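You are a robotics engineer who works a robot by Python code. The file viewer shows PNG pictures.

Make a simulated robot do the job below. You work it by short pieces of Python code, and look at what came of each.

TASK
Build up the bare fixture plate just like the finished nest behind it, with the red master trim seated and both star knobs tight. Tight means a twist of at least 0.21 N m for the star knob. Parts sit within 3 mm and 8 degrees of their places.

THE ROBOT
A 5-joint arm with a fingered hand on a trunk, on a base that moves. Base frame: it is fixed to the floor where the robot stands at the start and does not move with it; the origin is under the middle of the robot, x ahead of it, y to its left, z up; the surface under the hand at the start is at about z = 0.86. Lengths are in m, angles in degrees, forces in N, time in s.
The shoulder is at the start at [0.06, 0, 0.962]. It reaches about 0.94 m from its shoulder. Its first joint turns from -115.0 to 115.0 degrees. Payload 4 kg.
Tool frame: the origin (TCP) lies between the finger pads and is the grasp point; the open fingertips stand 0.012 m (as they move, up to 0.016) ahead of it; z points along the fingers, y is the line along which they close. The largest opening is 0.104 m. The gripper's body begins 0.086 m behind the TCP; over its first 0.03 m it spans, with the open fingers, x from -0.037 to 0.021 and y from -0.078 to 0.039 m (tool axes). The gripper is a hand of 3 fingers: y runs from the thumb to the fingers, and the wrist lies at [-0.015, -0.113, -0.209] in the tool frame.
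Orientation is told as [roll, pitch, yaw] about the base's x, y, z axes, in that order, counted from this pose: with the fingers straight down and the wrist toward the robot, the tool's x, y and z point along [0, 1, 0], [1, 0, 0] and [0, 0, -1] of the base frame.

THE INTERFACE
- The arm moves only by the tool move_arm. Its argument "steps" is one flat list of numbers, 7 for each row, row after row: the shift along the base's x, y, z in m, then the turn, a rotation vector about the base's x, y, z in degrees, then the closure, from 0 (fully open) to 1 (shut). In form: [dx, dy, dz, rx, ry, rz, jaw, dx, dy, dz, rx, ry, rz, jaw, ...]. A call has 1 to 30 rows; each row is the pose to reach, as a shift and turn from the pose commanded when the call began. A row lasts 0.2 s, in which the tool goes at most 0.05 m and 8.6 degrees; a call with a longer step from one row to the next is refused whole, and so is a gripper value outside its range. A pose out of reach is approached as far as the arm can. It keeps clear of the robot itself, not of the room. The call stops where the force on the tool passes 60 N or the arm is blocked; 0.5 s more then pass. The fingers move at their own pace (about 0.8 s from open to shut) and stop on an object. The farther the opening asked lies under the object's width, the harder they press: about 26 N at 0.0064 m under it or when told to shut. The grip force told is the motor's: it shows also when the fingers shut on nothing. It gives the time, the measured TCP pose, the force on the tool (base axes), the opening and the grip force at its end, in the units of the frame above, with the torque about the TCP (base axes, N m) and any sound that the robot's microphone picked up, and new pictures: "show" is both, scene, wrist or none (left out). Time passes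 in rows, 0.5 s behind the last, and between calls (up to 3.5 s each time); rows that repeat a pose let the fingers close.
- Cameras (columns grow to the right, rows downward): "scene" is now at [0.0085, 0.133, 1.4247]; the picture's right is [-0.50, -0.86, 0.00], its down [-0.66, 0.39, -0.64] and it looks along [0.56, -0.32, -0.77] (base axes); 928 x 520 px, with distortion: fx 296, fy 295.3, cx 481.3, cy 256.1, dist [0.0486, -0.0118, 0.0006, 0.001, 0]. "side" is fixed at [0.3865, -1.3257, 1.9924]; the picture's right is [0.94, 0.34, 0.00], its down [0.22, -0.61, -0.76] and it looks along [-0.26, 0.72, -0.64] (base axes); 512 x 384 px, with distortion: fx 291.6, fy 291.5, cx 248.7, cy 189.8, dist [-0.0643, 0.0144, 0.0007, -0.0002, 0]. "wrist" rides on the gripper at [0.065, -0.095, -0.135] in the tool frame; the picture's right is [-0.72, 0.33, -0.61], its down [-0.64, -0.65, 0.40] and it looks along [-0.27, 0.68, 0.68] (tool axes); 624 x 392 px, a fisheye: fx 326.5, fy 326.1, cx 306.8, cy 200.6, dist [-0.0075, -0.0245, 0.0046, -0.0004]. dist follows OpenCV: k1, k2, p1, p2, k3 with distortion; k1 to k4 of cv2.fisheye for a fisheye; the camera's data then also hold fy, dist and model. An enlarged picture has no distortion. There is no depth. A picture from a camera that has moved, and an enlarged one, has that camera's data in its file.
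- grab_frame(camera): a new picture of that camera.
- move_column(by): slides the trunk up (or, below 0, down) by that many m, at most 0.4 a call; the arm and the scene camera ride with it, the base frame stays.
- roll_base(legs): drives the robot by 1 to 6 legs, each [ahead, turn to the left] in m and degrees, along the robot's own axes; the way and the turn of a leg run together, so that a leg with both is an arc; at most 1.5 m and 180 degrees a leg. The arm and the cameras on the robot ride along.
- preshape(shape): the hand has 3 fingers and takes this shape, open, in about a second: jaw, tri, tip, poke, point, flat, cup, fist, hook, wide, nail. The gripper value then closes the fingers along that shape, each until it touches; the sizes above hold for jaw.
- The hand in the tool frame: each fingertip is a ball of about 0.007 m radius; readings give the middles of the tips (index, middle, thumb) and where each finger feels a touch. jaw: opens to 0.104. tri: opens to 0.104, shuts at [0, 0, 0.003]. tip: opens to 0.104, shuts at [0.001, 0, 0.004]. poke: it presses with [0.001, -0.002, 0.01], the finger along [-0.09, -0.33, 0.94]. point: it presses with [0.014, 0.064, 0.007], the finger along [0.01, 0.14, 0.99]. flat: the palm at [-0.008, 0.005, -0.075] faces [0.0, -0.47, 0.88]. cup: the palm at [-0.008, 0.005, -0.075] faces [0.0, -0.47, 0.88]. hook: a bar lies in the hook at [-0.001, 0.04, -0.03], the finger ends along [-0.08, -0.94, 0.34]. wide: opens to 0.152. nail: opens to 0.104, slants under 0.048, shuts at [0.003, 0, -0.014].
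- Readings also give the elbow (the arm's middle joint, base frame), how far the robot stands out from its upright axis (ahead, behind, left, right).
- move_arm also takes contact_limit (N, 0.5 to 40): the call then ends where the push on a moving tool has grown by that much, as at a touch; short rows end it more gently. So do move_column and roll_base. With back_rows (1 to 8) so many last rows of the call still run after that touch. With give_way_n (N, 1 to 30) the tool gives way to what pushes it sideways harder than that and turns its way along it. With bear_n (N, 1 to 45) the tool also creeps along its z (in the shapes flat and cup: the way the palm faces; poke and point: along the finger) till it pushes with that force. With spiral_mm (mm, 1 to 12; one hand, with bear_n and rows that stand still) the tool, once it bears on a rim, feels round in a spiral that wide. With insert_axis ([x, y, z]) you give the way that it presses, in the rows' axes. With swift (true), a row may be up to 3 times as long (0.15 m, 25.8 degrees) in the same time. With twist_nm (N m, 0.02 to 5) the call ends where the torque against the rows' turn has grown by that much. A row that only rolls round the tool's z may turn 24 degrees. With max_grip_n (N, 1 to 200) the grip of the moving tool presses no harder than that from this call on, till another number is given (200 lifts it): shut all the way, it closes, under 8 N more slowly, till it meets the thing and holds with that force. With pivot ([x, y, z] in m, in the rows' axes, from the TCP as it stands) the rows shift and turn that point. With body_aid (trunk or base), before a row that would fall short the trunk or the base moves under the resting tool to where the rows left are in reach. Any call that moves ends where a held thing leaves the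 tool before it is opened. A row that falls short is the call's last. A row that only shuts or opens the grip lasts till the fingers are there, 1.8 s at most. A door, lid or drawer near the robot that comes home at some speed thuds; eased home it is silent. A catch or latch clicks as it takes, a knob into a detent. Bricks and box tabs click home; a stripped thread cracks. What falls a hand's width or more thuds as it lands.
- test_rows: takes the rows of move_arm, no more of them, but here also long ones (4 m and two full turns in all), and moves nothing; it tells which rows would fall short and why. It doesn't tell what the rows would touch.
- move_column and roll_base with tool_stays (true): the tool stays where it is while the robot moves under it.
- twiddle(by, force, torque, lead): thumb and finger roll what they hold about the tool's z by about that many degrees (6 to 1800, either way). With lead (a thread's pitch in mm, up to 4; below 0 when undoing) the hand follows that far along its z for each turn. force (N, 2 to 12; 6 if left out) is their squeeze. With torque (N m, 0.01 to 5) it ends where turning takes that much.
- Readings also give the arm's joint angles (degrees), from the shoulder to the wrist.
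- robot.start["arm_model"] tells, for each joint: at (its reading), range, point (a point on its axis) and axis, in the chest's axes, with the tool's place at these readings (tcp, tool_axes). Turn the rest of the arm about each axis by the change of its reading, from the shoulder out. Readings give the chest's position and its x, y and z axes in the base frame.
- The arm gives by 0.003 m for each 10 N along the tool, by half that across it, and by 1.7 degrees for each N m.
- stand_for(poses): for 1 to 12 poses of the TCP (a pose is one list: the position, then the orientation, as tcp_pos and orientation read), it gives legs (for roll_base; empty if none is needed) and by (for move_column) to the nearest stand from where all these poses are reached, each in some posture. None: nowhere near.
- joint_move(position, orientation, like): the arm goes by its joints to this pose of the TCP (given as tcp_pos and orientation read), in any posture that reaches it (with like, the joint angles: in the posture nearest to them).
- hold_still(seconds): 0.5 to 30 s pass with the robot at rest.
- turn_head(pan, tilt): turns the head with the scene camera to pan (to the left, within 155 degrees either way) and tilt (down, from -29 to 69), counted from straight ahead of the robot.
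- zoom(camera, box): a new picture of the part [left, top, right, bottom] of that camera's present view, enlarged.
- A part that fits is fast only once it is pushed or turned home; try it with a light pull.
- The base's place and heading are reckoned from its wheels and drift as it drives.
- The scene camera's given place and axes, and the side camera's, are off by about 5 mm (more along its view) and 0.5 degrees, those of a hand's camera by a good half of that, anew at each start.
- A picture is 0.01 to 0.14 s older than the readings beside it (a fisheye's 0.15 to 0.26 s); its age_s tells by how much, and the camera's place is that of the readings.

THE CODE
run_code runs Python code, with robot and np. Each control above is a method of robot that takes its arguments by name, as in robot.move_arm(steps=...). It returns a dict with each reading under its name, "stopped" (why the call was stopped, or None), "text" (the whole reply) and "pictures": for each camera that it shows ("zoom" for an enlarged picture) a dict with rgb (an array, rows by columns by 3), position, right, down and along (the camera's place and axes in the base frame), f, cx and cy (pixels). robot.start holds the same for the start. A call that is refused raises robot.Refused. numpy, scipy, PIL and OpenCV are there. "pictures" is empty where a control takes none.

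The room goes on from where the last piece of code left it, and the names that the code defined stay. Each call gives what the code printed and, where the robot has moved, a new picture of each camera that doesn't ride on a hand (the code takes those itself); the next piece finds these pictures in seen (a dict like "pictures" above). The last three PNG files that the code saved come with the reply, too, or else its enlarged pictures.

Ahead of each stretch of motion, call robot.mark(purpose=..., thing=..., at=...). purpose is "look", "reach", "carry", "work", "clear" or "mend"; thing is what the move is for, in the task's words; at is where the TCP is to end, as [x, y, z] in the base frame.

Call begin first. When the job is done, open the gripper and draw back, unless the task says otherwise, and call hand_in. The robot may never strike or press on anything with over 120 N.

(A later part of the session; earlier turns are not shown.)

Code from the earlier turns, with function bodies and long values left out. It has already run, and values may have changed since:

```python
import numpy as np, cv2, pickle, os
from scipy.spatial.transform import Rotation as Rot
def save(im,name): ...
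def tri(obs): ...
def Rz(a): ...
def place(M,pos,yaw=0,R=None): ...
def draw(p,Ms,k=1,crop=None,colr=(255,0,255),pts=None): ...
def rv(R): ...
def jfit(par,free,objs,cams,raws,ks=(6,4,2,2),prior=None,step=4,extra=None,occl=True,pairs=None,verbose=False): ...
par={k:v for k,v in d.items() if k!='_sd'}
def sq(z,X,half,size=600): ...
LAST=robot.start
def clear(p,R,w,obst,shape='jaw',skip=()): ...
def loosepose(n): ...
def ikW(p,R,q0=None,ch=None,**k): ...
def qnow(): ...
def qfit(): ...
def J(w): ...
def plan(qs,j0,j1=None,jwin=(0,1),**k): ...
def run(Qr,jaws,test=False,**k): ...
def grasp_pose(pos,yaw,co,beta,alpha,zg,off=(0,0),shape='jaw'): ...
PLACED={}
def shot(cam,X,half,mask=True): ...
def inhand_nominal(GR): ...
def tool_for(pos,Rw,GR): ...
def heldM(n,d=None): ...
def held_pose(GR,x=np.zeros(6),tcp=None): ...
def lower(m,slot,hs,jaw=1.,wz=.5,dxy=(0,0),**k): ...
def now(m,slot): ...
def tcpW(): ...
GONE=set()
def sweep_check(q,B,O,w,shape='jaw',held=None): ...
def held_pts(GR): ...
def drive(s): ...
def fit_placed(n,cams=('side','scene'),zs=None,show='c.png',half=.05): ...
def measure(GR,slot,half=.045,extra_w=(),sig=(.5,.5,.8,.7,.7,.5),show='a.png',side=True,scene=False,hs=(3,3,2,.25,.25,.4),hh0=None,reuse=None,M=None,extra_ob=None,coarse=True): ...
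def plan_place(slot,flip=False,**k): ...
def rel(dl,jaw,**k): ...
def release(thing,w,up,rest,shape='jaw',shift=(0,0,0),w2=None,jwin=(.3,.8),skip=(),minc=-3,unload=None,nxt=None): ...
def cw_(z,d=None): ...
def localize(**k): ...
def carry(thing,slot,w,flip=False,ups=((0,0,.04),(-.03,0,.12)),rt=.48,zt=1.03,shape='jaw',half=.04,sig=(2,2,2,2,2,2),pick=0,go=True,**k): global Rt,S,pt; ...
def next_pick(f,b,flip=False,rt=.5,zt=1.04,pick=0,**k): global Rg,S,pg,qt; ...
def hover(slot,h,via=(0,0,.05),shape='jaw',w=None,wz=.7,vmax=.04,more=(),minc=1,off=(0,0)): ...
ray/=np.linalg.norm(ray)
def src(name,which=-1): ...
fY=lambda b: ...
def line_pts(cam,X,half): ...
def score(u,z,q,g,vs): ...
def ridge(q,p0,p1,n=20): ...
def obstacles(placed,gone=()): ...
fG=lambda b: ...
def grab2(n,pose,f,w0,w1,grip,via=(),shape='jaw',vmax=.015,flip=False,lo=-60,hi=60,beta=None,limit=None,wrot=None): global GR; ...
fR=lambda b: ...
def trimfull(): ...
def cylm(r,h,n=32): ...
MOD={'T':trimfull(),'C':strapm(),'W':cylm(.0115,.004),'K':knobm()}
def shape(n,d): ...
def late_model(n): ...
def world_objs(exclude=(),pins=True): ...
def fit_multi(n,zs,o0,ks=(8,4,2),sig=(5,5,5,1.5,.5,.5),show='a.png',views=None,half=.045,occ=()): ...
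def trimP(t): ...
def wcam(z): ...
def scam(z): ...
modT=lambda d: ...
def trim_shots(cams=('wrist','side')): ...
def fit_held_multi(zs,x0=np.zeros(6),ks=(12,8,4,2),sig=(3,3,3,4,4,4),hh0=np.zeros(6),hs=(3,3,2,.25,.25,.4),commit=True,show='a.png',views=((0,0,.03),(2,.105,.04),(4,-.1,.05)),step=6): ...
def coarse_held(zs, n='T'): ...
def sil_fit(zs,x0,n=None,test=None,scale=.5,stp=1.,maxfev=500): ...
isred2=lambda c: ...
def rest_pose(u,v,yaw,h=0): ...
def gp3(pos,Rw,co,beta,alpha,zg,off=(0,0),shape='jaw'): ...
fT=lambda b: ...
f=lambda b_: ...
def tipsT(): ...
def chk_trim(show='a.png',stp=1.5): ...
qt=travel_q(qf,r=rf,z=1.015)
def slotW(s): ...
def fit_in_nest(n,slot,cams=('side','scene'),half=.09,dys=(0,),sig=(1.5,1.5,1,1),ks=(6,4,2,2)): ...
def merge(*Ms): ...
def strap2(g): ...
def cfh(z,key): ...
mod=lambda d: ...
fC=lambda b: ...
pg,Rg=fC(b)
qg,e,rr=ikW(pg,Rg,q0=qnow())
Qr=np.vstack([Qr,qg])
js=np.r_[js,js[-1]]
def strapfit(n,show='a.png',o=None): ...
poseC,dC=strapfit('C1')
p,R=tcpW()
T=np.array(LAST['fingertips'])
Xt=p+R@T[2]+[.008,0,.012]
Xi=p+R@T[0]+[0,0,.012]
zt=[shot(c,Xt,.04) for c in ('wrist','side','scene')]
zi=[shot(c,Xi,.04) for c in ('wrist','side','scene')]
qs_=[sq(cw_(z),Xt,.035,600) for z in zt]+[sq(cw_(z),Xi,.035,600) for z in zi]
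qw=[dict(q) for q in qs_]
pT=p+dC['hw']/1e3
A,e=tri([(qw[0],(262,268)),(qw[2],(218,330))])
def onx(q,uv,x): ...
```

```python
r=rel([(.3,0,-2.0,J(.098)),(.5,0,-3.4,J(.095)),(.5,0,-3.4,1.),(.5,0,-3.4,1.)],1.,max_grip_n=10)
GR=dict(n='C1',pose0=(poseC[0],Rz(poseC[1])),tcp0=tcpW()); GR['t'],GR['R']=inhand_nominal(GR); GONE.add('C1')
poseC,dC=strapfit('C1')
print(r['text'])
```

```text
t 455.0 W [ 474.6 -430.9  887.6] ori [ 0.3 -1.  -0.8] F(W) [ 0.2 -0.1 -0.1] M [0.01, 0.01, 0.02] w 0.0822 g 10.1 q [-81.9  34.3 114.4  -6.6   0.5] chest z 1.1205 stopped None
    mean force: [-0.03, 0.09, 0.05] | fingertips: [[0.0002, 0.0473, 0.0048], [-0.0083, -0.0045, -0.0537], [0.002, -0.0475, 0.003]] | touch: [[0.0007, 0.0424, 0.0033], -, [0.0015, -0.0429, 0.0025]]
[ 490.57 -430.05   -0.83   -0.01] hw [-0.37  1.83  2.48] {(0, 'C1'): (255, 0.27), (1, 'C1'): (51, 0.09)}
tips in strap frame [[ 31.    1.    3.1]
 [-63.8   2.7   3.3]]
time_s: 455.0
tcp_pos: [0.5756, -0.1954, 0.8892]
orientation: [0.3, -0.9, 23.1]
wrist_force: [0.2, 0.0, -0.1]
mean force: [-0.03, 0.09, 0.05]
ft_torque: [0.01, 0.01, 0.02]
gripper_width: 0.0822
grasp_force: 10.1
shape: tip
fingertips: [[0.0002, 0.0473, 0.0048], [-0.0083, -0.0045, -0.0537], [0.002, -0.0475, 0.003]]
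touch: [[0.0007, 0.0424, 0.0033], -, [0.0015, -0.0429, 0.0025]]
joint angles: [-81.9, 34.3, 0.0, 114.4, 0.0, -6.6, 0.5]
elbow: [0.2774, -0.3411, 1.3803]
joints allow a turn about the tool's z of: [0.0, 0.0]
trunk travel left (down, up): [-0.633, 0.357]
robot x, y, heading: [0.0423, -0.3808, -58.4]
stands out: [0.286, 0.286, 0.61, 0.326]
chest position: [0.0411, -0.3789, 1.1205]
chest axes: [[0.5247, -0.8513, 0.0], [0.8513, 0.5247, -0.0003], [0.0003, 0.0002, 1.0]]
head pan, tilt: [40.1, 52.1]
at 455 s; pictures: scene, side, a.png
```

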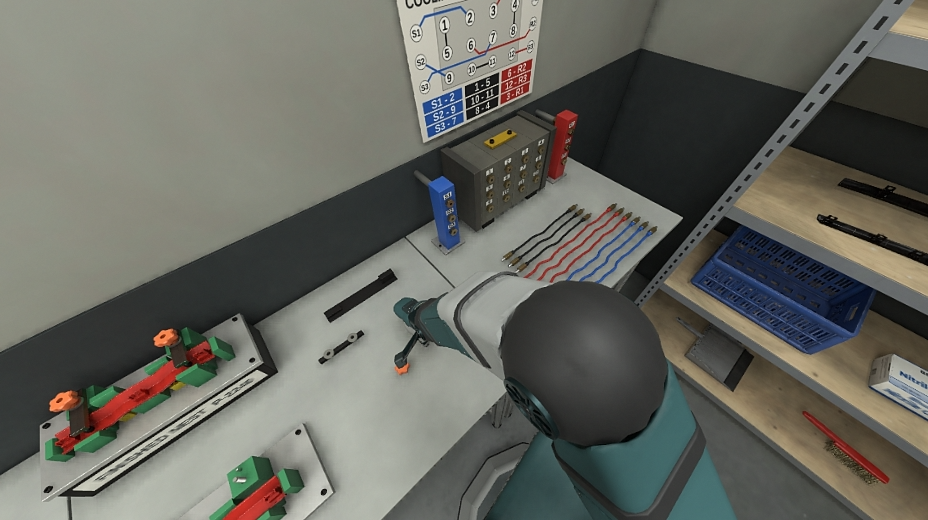

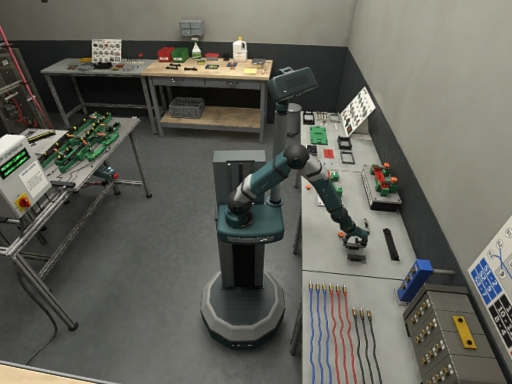

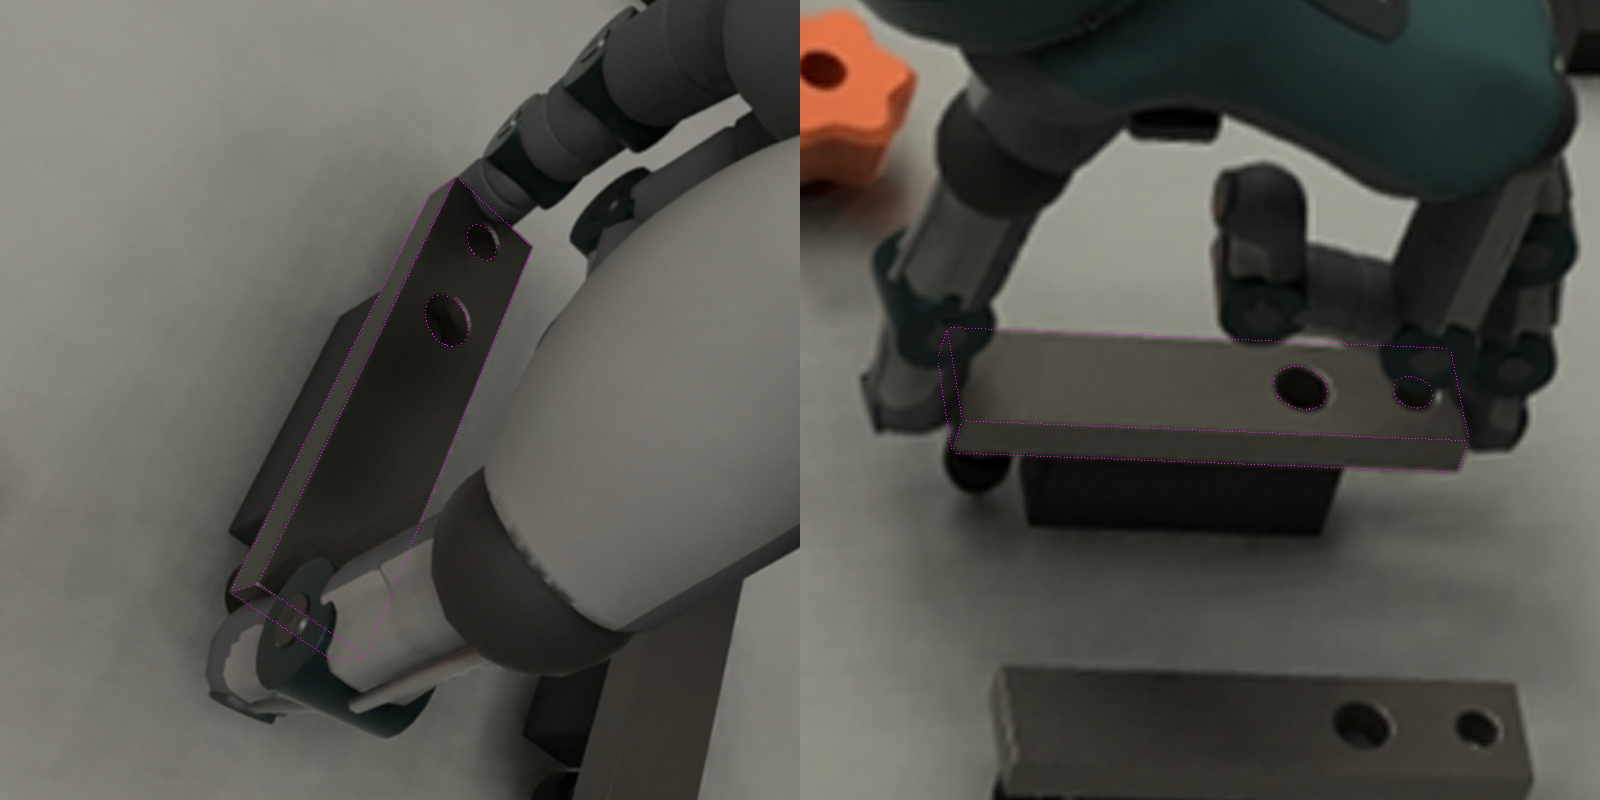

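```python
GR=dict(n='C1',pose0=(poseC[0],Rz(poseC[1])),tcp0=tcpW()); GR['t'],GR['R']=inhand_nominal(GR); print(GR['t']*1e3)
O=obstacles(PLACED,GONE)
for sl in ('cR','cL'):
    ps,ys=slotW(sl); print(sl,ps*1e3,ys)
    for n in ('R1','G1','T','R2','G4'):
        V=world_objs()[n][0](par)[0]; L=(V-ps)@Rz(ys)*1e3
        if n=='T': L=L[abs(L[:,1])<16]
        if len(L) and abs(L[:,1]).min()<60: print('  ',n,L.min(0).round(1),L.max(0).round(1))
    pt,Rt=tool_for(ps,Rz(ys),GR); T=np.array(LAST['fingertips'])
    print(((pt+T@Rt.T-ps)@Rz(ys)*1e3).round(1),clear(pt,Rt,.081,O,'tip'))
V=world_objs()['G1'][0](par)[0]; ps,ys=slotW('cR'); print(((V-ps)@Rz(ys)*1e3).round(1))
S,pt,Rt=plan_place('cR',rng=(.36,.5),nlegs=(1,2),margin=.02,umax=0.,q1lim=(-86,100))
```

```text
[-0.8122 16.2123  7.3829]
cR [425.9543 -53.9586 927.0498] -0.722507770507835
   R1 [-16.  -20.  -54.1] [28.6 20.7 -0.4]
   G1 [-78.3 -17.  -54.8] [-64.2  16.9  -3.2]
[[ 31.    1.    3.1]
 [-21.7  -7.9  60.7]
 [-63.8   2.7   3.3]] [(np.float64(-1.9), 'R1'), (np.float64(-0.5), 'G1'), (np.float64(7.0), 'studR'), (np.float64(12.3), 'T')]
cL [427.9709 105.9526 911.0498] -0.722507770507835
   R2 [-15.8 -20.4 -37.9] [28.2 19.6 -0.1]
   G4 [-78.6 -16.7 -37.8] [-64.7  17.1  -6.1]
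[[ 31.    1.    3.1]
 [-21.7  -7.9  60.7]
 [-63.8   2.7   3.3]] [(np.float64(-1.9), 'R2'), (np.float64(3.1), 'G4'), (np.float64(7.0), 'studL'), (np.float64(9.9), 'G6')]
[[-78.3 -16.8 -54.8]
 [-64.6 -17.  -54.8]
 [-64.6 -17.   -9. ]
 [-68.3 -16.9  -3.2]
 [-78.3 -16.8  -3.2]
 [-77.9  16.9 -54.8]
 [-64.2  16.7 -54.8]
 [-64.2  16.7  -9. ]
 [-67.9  16.8  -3.2]
 [-77.9  16.9  -3.2]]
0 cost 0.61 legs [[-0.378, -0.156]] end [ -0.141  -0.007 -82.397] r 0.425 q1 -82 clear 0.091
1 cost 0.74 legs [[-0.166, -0.219], [-0.212, -0.038]] end [ -0.14   -0.007 -82.499] r 0.425 q1 -82 clear 0.083
at 455 s; pictures: none, as the robot has not moved
```

```python
carry('strap clamp','cR',.081,ups=((0,0,.035),(-.025,0,.11)),rt=.46,zt=1.03,shape='tip',half=.06,sig=(2,2,2,4,4,4),go=False,rng=(.36,.5),nlegs=(1,),margin=.02,umax=0.,q1lim=(-86,100))
print(LAST['text'])
```

```text
0 cost 0.61 legs [[-0.378, -0.156]] end [ -0.141  -0.007 -82.397] r 0.425 q1 -82 clear 0.091
final q [-82.2  26.9 117.2  -2.    0.5]
sweep clearance (np.float64(82.1), 'studR') tcp u 0.33..0.37 v -0.40..-0.05 z 1.030
rows 7 min clearance (np.float64(29.7), 'stands', 0)  q end [-82.2   4.1 129.9   8.1   0.5]
t 457.0 W [ 377.  -423.6 1030.4] ori [ 0.5 -1.  -0.3] F(W) [ 0.4  0.5 -0.6] M [-0.01, 0.03, -0.04] w 0.0823 g 10.0 q [-82.6   3.8 129.9   8.3   0.7] chest z 1.1205 stopped None
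    fingertips: [[0.0002, 0.0473, 0.0048], [-0.0084, -0.0024, -0.058], [0.002, -0.0475, 0.003]] | touch: [[-0.0007, 0.0418, 0.0017], -, [0.001, -0.043, 0.002]]
in-hand change [  2.69  -2.4   -2.04  -0.32 -20.14   0.09] [0.12 0.18 0.3  0.25 0.12 0.05] {(0, 'C1'): (262, 0.25)}
NOT DRIVING
time_s: 457.0
tcp_pos: [0.4853, -0.2281, 1.0314]
orientation: [0.5, -1.0, 23.7]
wrist_force: [0.2, 0.6, -0.6]
ft_torque: [-0.01, 0.03, -0.04]
gripper_width: 0.0823
grasp_force: 10.0
shape: tip
fingertips: [[0.0002, 0.0473, 0.0048], [-0.0084, -0.0024, -0.058], [0.002, -0.0475, 0.003]]
touch: [[-0.0007, 0.0418, 0.0017], -, [0.001, -0.043, 0.002]]
joint angles: [-82.6, 3.8, 0.0, 129.9, 0.0, 8.3, 0.7]
elbow: [0.1262, -0.4071, 1.4544]
joints allow a turn about the tool's z of: [0.0, 0.0]
trunk travel left (down, up): [-0.633, 0.357]
robot x, y, heading: [0.0423, -0.3808, -58.4]
stands out: [0.286, 0.286, 0.516, 0.326]
chest position: [0.0409, -0.3789, 1.1205]
chest axes: [[0.5247, -0.8513, 0.0001], [0.8513, 0.5247, -0.0002], [0.0001, 0.0001, 1.0]]
head pan, tilt: [40.1, 52.1]
at 457 s; pictures: scene, side, a.png
```

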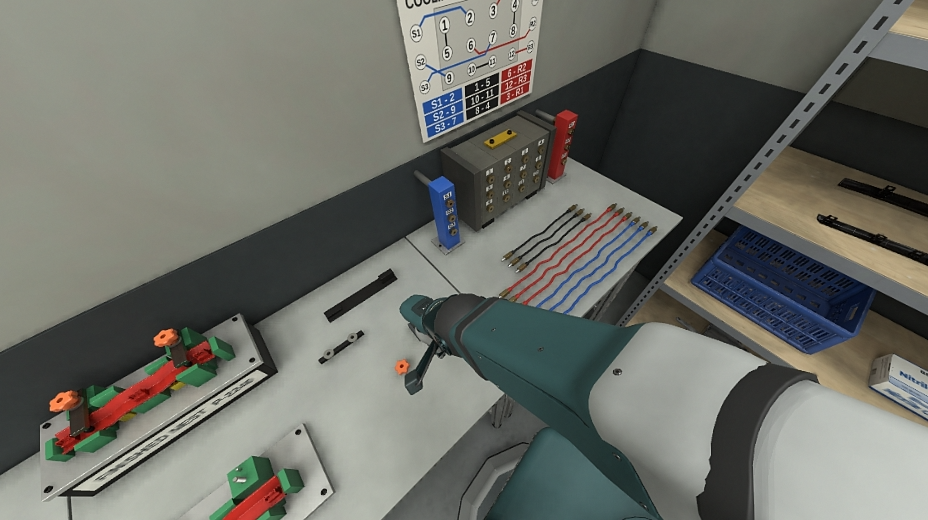

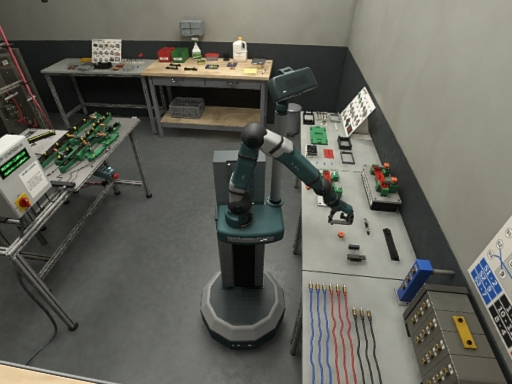

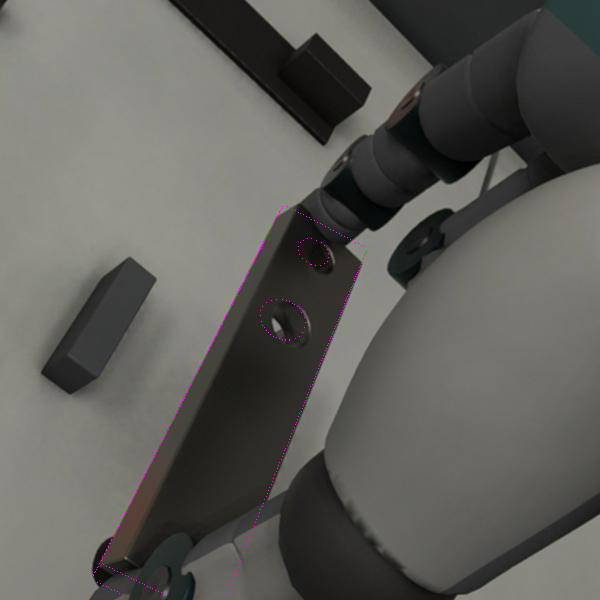

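```python
GR['t'],GR['R']=inhand_nominal(GR)
def refit_strap(starts=(-15,0,15,30),show='a.png',cams=('wrist','side'),commit=True,zs=None):
    n=GR['n']; M=heldM(n); tc=tcpW(); pos,Rw=held_pose(GR); X=pos+Rw@[-.0154,0,.004]
    zs=[shot(c,X,.065 if c=='wrist' else .1) for c in cams] if zs is None else zs
    def hp(d): return tc[0]+d['hw']/1e3,tc[1]
    hpose=lambda d:held_pose(GR,d['x'],hp(d)); mod=lambda d:place(M,hpose(d)[0],R=hpose(d)[1])
    cs=[cfh(z,'hw') for z in zs]; best=None
    for s in starts:
        x0=np.array([0,0,0,0,s,0.]); h0=np.array([.5,1.3,1.])
        d,info=jfit({**par,'x':x0,'hw':h0},['x','hw'],{n:(mod,None)},cs,zs,ks=(10,6,4,2),prior=lambda d:np.r_[(d['x']-x0)/np.array([1.5,.7,1.5,2,15,2]),(d['hw']-h0)/2]*2)
        sc=sum(v[1] for v in info.values()); print(s,d['x'].round(2),d['hw'].round(2),info)
        if best is None or sc<best[0]: best=(sc,d)
    d=best[1]; a,b=hpose(d); print('W pos',(a*1e3).round(1),'rot',rv(b).round(2))
    T=np.array(LAST['fingertips'])[[0,2]]; print('tips in strap',((hp(d)[0]+T@tc[1].T-a)@b*1e3).round(1))
    save(np.hstack([draw(sq(c(d),X,.06,800),[mod(d)]) for c in cs]),show)
    if commit:
        Ro=Rot.from_rotvec(d['x'][3:],degrees=True).as_matrix(); GR['t']=Ro@GR['t']+d['x'][:3]/1e3; GR['R']=Ro@GR['R']
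    return d
d=refit_strap(commit=False)
```

```text
-15 [  1.88   0.11   0.15  -0.28 -20.5    0.07] [ 0.67 -0.04 -0.24] {(0, 'C1'): (220, 0.12), (1, 'C1'): (40, 0.15)}
0 [-0.28 -0.12  0.25 -0.24  2.06  0.16] [0.64 2.29 1.99] {(0, 'C1'): (258, 0.28), (1, 'C1'): (57, 0.17)}
15 [-0.27 -0.12  0.24 -0.24  2.1   0.16] [0.64 2.29 1.99] {(0, 'C1'): (258, 0.27), (1, 'C1'): (57, 0.17)}
30 [ 0.66  0.43 -0.4  -0.54 42.48  0.88] [ 0.79  0.12 -0.1 ] {(0, 'C1'): (129, 0.12), (1, 'C1'): (72, 0.2)}
W pos [ 394.2 -425.1 1023.8] rot [-20.34  -0.33  -0.79]
tips in strap [[ 30.9   1.    2.7]
 [-63.9   1.7   3.9]]
at 457 s; pictures: a.png
```

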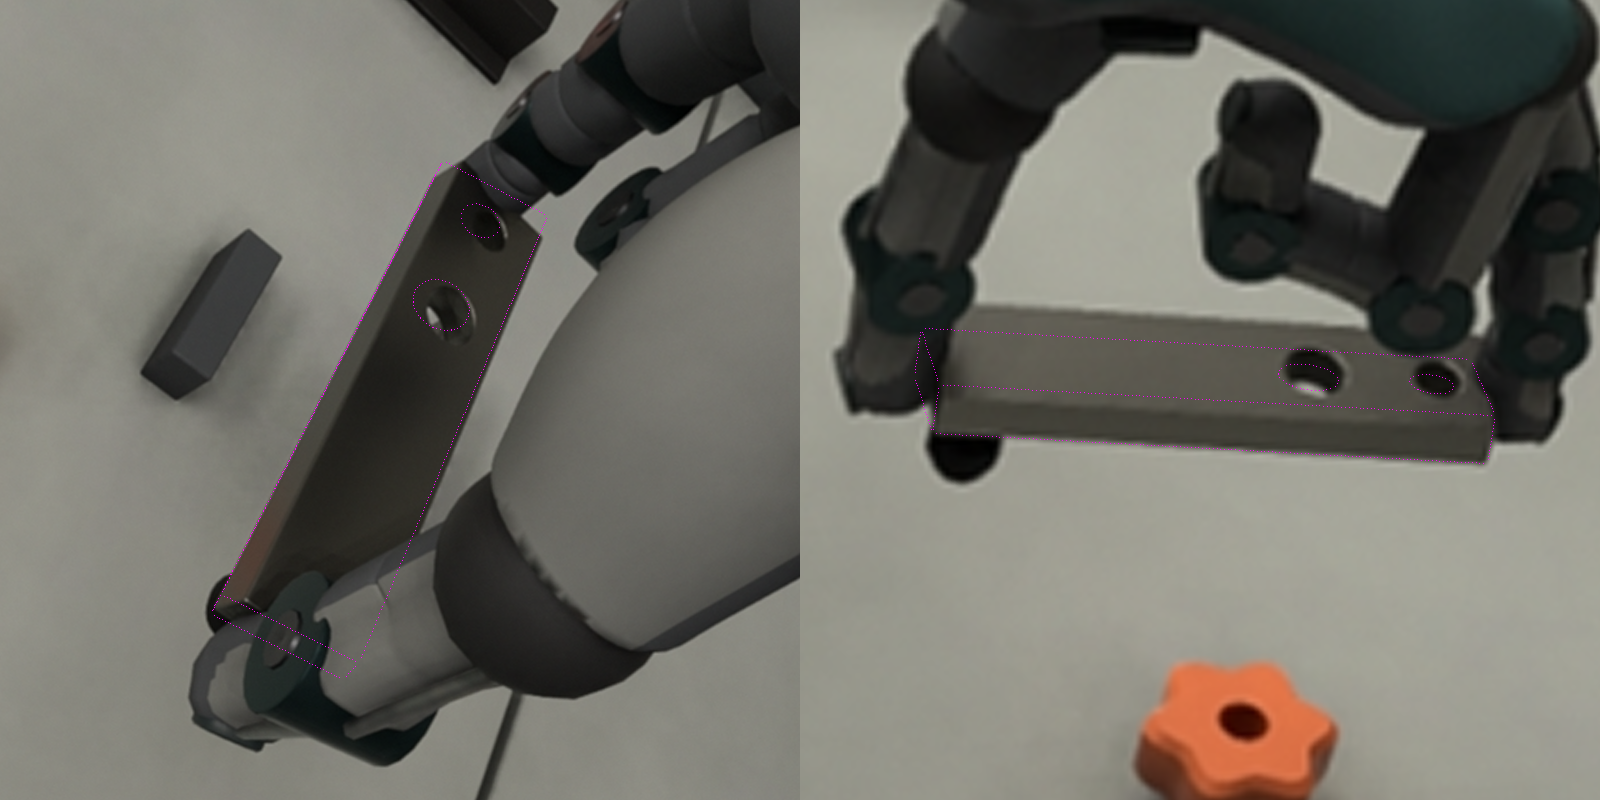

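```python
d=refit_strap(starts=(0,),show='c.png')
assert abs(d['x'][3:]).max()<4
S,pt,Rt=plan_place('cR',rng=(.38,.5),nlegs=(1,),margin=.02,umax=0.,q1lim=(-86,100))
c=sweep_check(qfit(),S[0]['B'],obstacles(PLACED,GONE),.081,'tip',held=held_pts(GR)); assert c[0]>50
r=drive(S[0]); localize(); q,e,rr=ikW(pt,Rt,tool=GR['t'],q0=qnow()); print('at slot q',q.round(1),'pos err',round(e*1e3,1),'rot',rr.round(2))
```

```text
0 [-0.27 -0.12  0.23 -0.24  2.1   0.16] [0.64 2.29 1.98] {(0, 'C1'): (258, 0.27), (1, 'C1'): (57, 0.18)}
W pos [ 393.9 -422.2 1025.1] rot [ 2.26 -0.34 -0.49]
tips in strap [[ 31.1   1.3   3.1]
 [-63.7   2.7   3.7]]
0 cost 0.65 legs [[-0.405, -0.21]] end [ -0.144   0.02  -82.451] r 0.430 q1 -80 clear 0.093
sweep clearance (np.float64(82.7), 'studR') tcp u 0.32..0.37 v -0.40..-0.02 z 1.030
t 459.6 stopped None planned [ -0.144   0.02  -82.451] odo [ -0.142   0.011 -81.876]
    ['touch: [[-0.0001, 0.0423, 0.0018], -, [-0.0003, -0.0425, 0.0013]]']
base [ -0.144   0.014 -82.054] odometry error [-2.23  3.01 -0.18] chamfer 0.56 n 1837 med 0.35
at slot q [-80.2  27.2 116.2  -1.1  -2.4] pos err 0.0 rot [ 0.32 -0.01  0.24]
at 460 s; pictures: scene, side, c.png, b.png
```

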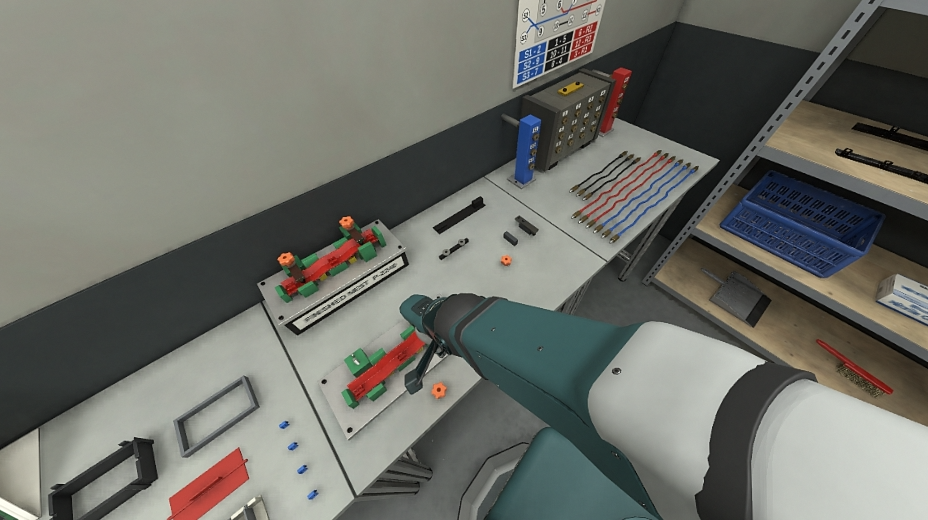

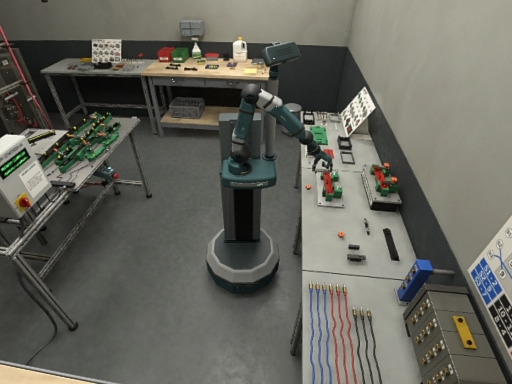

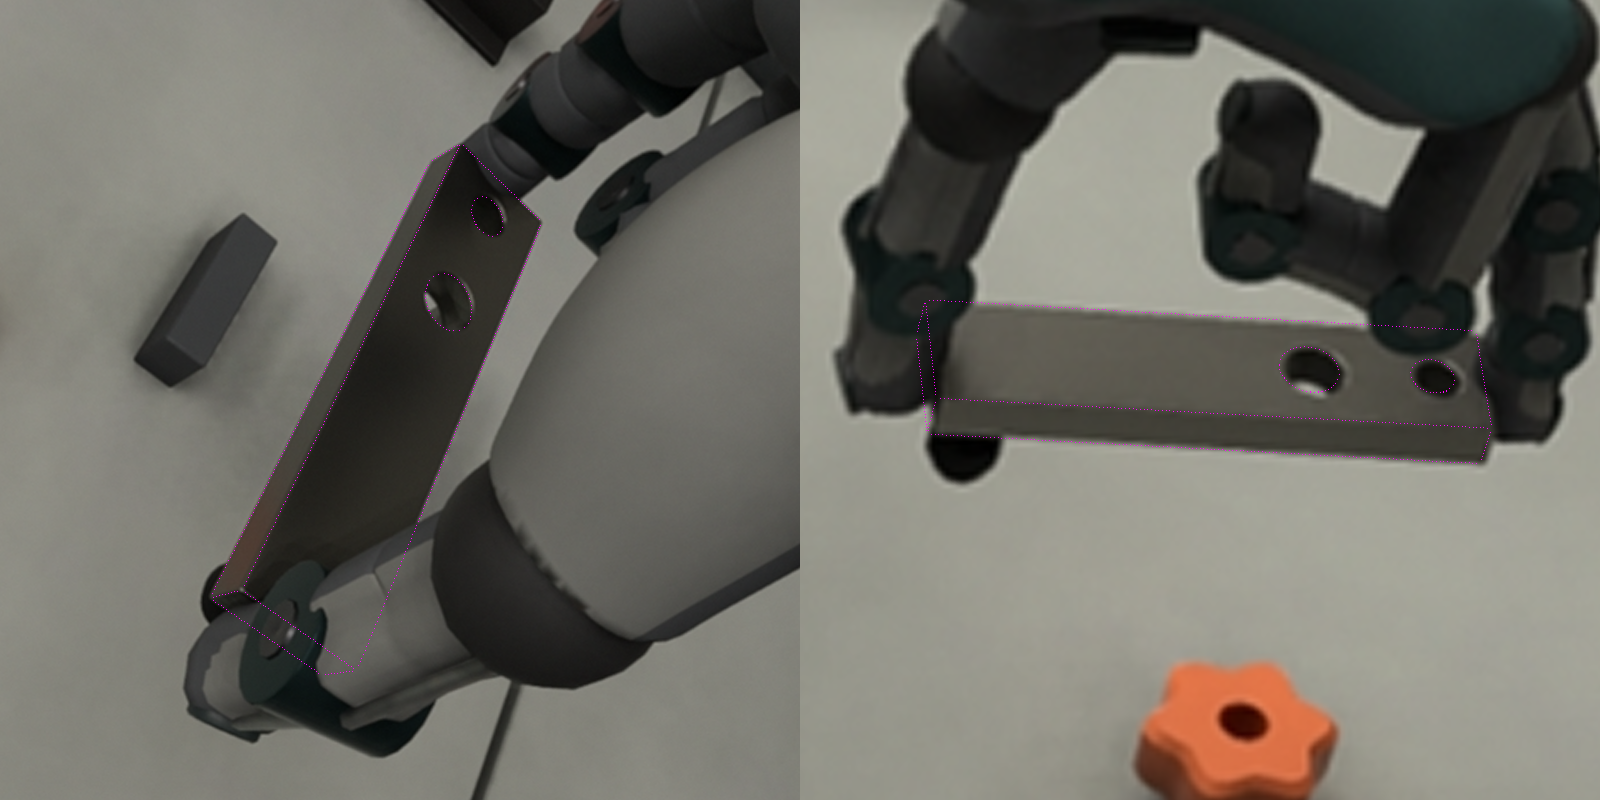

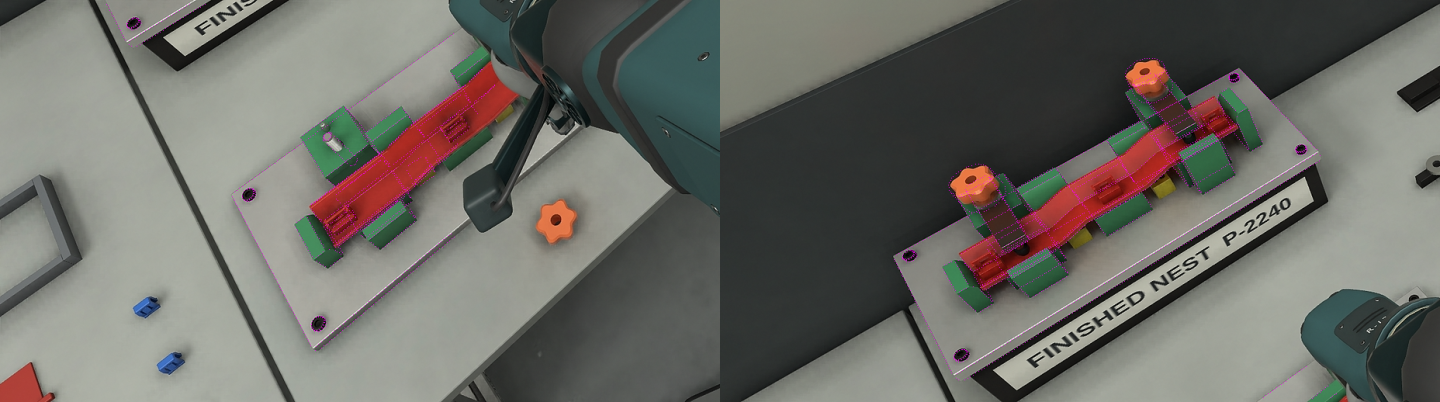

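```python
r=hover('cR',.031,via=(0,0,.035),shape='tip',w=.081,off=(-.001,-.0015))
m=measure(GR,'cR',half=.06,sig=(.7,.5,.8,.7,2,.5),hh0=(1,1.5,1,0,0,0))
```

```text
residual rot [ 0.18 -0.01  0.27]
rows 6 min clearance (np.float64(14.8), 'held-studR', 5)  q end [-80.   23.2 115.8   3.2  -2.6]
t 461.2 W [404.9 -53.9 964.9] ori [-1.4 -0.8 -0.3] F(W) [-0.4 -0.1 -0.8] M [0.0, -0.01, -0.01] w 0.082 g 10.1 q [-80.1  23.  116.3   2.9  -2.4] chest z 1.1199 stopped None
    fingertips: [[-0.0001, 0.0466, 0.0042], [-0.0084, -0.0024, -0.058], [0.0, -0.0485, 0.0028]] | touch: [[-0.0002, 0.0423, 0.0025], -, [0.0, -0.0435, 0.0024]]
x [ 0.13 -0.88 -1.14  0.26  1.1  -0.15] hh [ 2.72  0.65 -0.55  0.    0.34  0.16] side [ 0.02 -0.13] {'wrist': (5668, 0.62), 'wrist*': (668, 0.36), 'side': (1002, 0.35), 'side*': (103, 0.46)}
OFFSET from seat mm [-3.1  -0.06 30.87] rot [1.47 0.53 0.48]
at 461 s; pictures: scene, side, a.png
```

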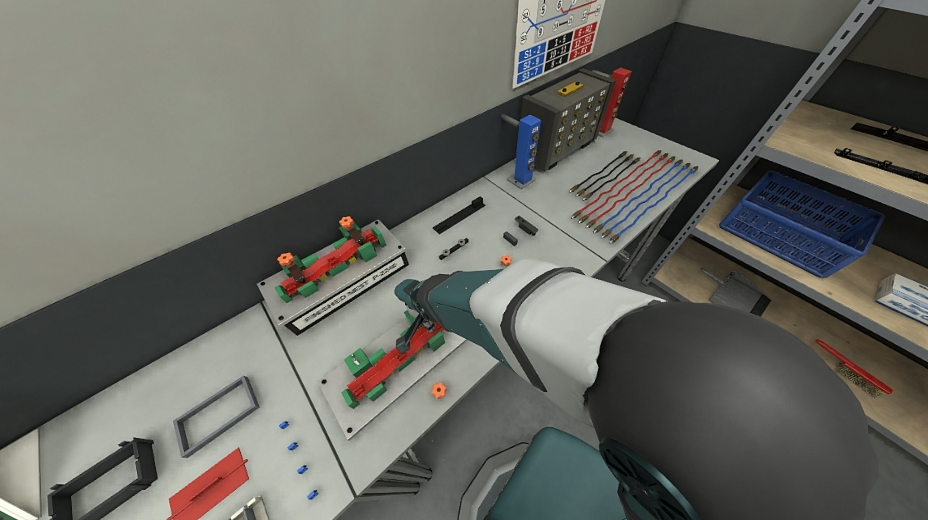

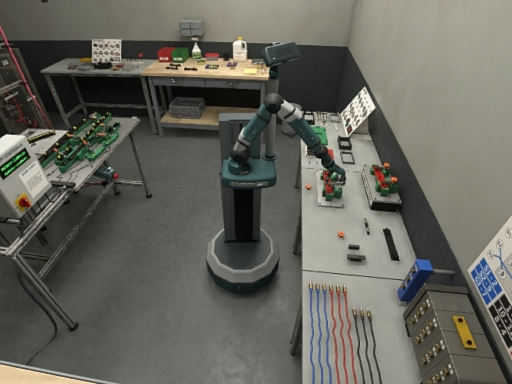

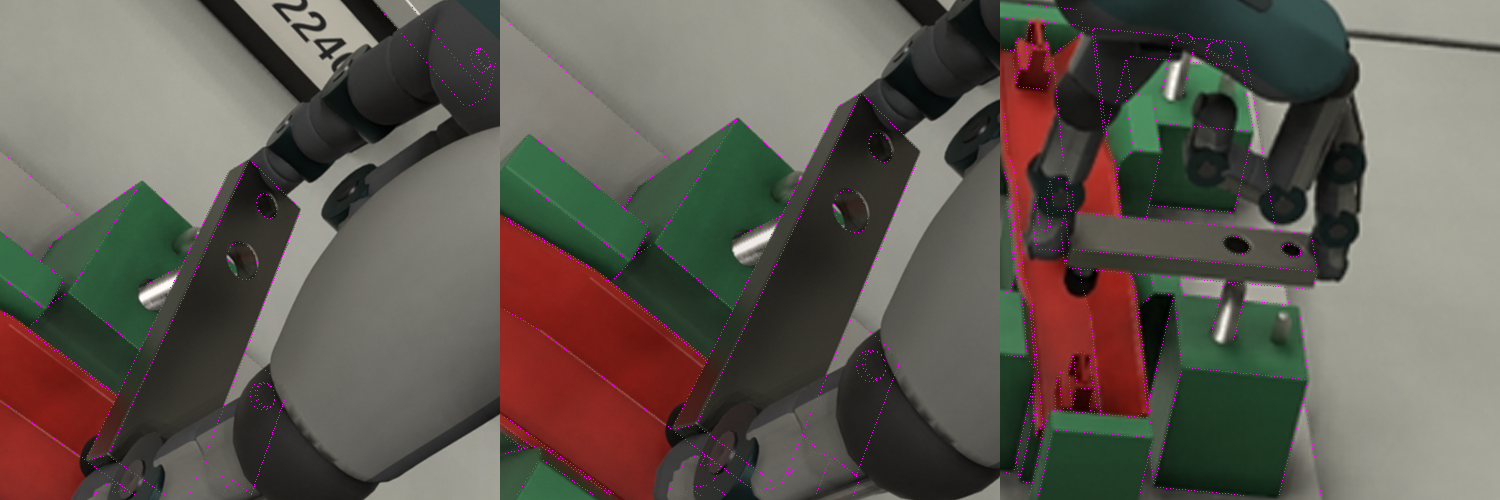

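```python
r=lower(m,'cR',[29,26.5,26.5])
m=measure(GR,'cR',half=.06,sig=(.5,.5,.6,.5,1.5,.5),hh0=m['d']['hh'])
```

```text
residual rot [ 0.53 -0.03  1.57] q [-80.1  23.6 116.6   1.4  -3.8]
t 461.9 W [409.8 -54.2 957.9] ori [-2.1 -1.4  0.6] F(W) [ 0.   0.3 -0.8] M [0.01, -0.02, 0.0] w 0.082 g 9.9 q [-80.2  23.8 116.5   1.3  -3.5] chest z 1.1199 stopped None
    fingertips: [[-0.0001, 0.0466, 0.0042], [-0.0084, -0.0024, -0.058], [0.0, -0.0485, 0.0028]] | touch: [[-0.0001, 0.0413, 0.0023], -, [0.0001, -0.0429, 0.0016]]
by readings: offset [ 1.87 -0.14 24.09] rot [ 0.75 -0.05  1.42]
x [-0.25  0.3   0.52 -0.3   0.38 -0.09] hh [0.9  1.27 3.35 0.02 0.14 0.22] side [ 0.05 -0.29] {'wrist': (5879, 0.64), 'wrist*': (707, 0.37), 'side': (1020, 0.34), 'side*': (76, 0.21)}
OFFSET from seat mm [ 0.41  0.31 27.62] rot [ 1.15 -0.55  1.6 ]
at 462 s; pictures: scene, side, a.png
```

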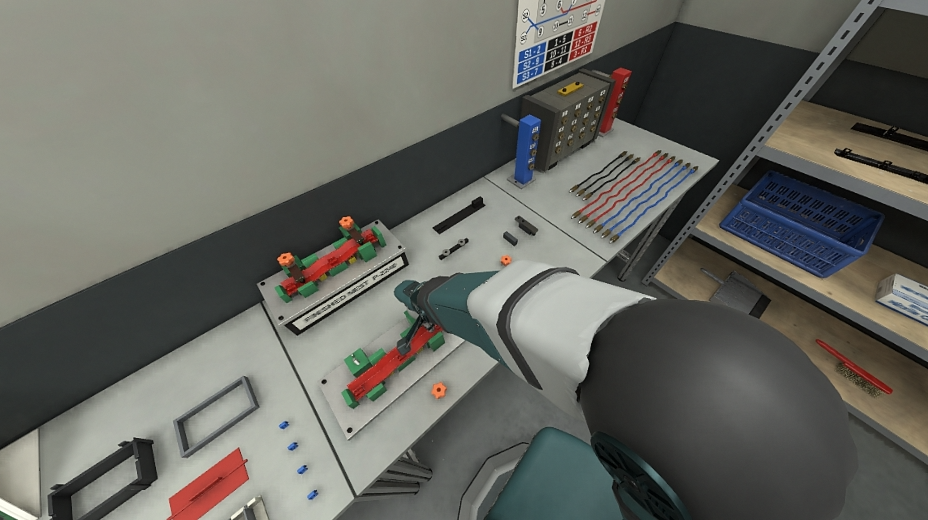

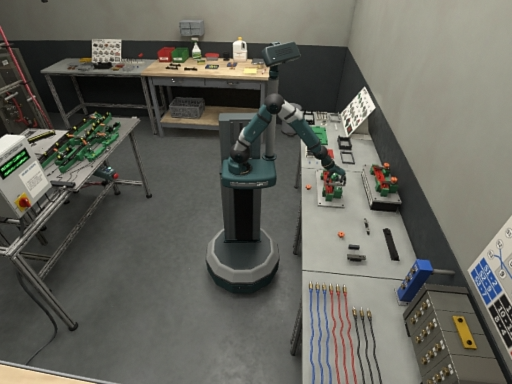

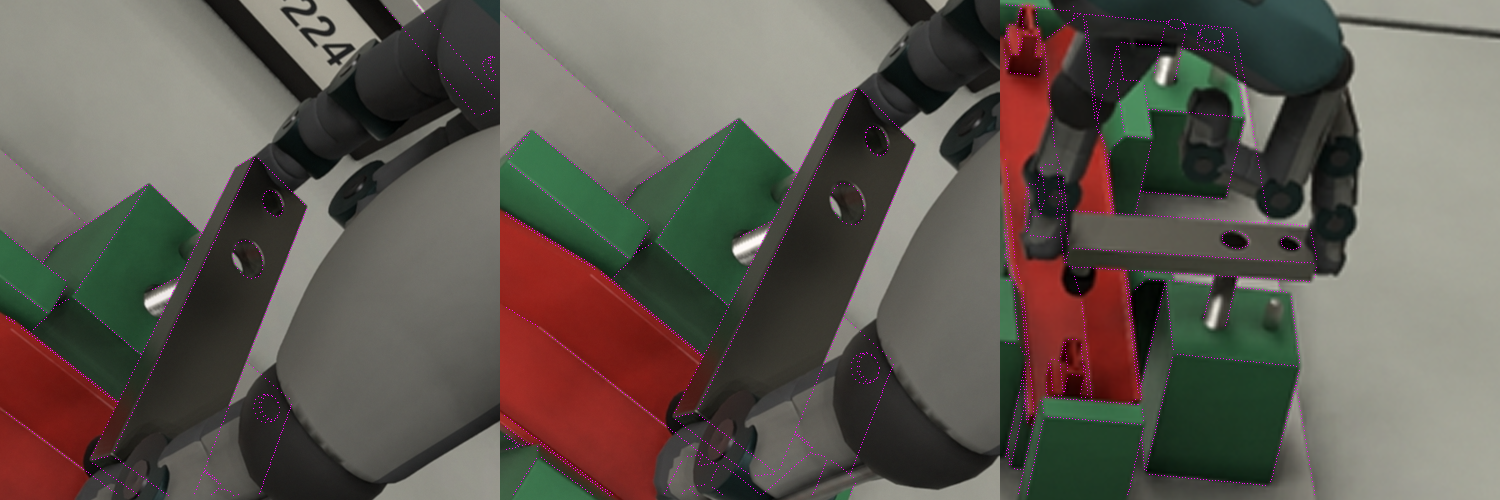

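```python
r=rel([(-.2,-.2,-z) for z in (3,6,10,14,17,20,23,25)],1.,contact_limit=3)
now(m,'cR')
m=measure(GR,'cR',half=.06,sig=(.7,.5,1,.7,2,.7),hh0=m['d']['hh'])
```

```text
t 464.0 W [408.6 -53.8 935.4] ori [-2.2 -1.3  0.6] F(W) [-0.8 -0.1 -0.8] M [-0.02, -0.01, 0.0] w 0.082 g 10.3 q [-80.2  26.9 116.7  -2.1  -3.5] chest z 1.1199 stopped None
    fingertips: [[-0.0004, 0.0454, 0.0037], [-0.0084, -0.0024, -0.058], [0.0, -0.0485, 0.0028]] | touch: [[-0.0002, 0.0419, 0.0017], -, [-0.0002, -0.0429, 0.0023]]
by readings: offset [-0.81  0.67  5.07] rot [ 1.12 -0.5   1.62]
x [ 0.04  0.06  0.01  0.12 -2.28  0.23] hh [2.23 0.95 0.16 0.07 0.06 0.18] side [ 0.02 -0.16] {'wrist': (5397, 0.54), 'wrist*': (743, 0.37), 'side': (908, 0.35), 'side*': (90, 0.33)}
OFFSET from seat mm [0.58 0.06 1.9 ] rot [-1.11 -0.47  1.3 ]
at 464 s; pictures: scene, side, a.png
```

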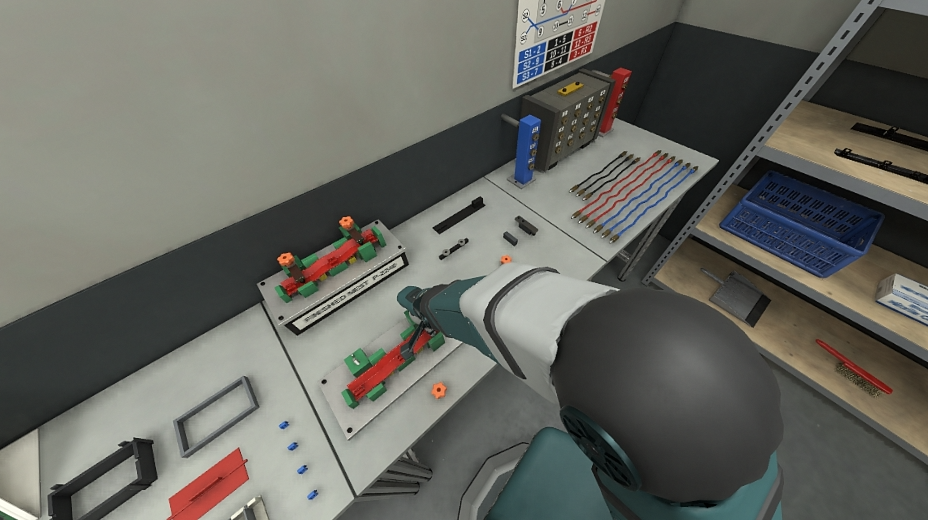

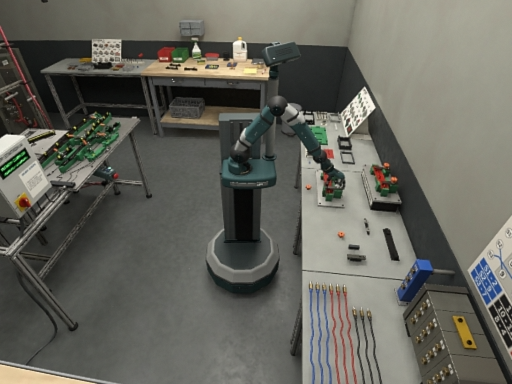

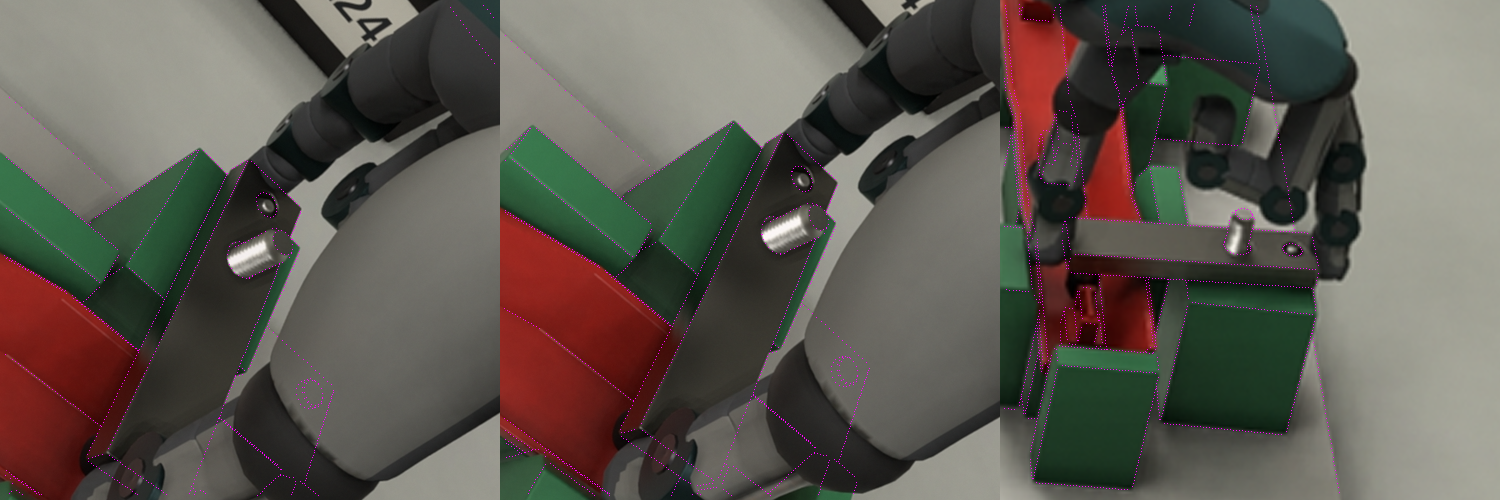

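```python
PLACED['C1']='cR'
fC=lambda b:grasp_pose(*loosepose('C2'),0,b,1,.005,off=(-.0154,0),shape='tip')
s=next_pick(fC,0,rng=(.43,.58),nlegs=(1,),margin=.02,umax=0.,q1lim=(-85,100))
r=release('strap clamp',.094,(0,0,.045),[qt],shape='tip',w2=.104,jwin=(.3,1),skip=('C1',))
fit_placed('C1',half=.07)
```

```text
0 cost 0.73 legs [[0.467, -0.328]] end [ -0.083  -0.449 -82.683] r 0.432 q1 -82 clear 0.047
pick q [-82.   33.2 115.7  -7.   -0. ]
sweep clearance (np.float64(78.8), 'studR') tcp u 0.37..0.42 v -0.50..-0.07 z 1.040
rows 5 min clearance (np.float64(21.2), 'R1', 0)  q end [-82.    8.8 121.8  11.4  -0. ]
t 466.5 W [ 363.8  -33.9 1039.1] ori [-0.3 -0.8  0.1] F(W) [ 0.1 -0.   0. ] M [-0.04, 0.01, 0.0] w 0.0994 g 0.0 q [-82.    9.1 121.4  11.6  -0.4] chest z 1.1199 stopped None
    fingertips: [[0.0, 0.0537, 0.0041], [-0.0086, -0.0043, -0.0474], [0.0006, -0.0591, 0.0014]]
C1 in cR du,dv,dyaw,dz [ 0.4   0.2   1.41 -0.1 ] sd [0.4  1.48 0.23 1.18] {'side': (93, 0.15)}
at 467 s; pictures: scene, side, c.png
```

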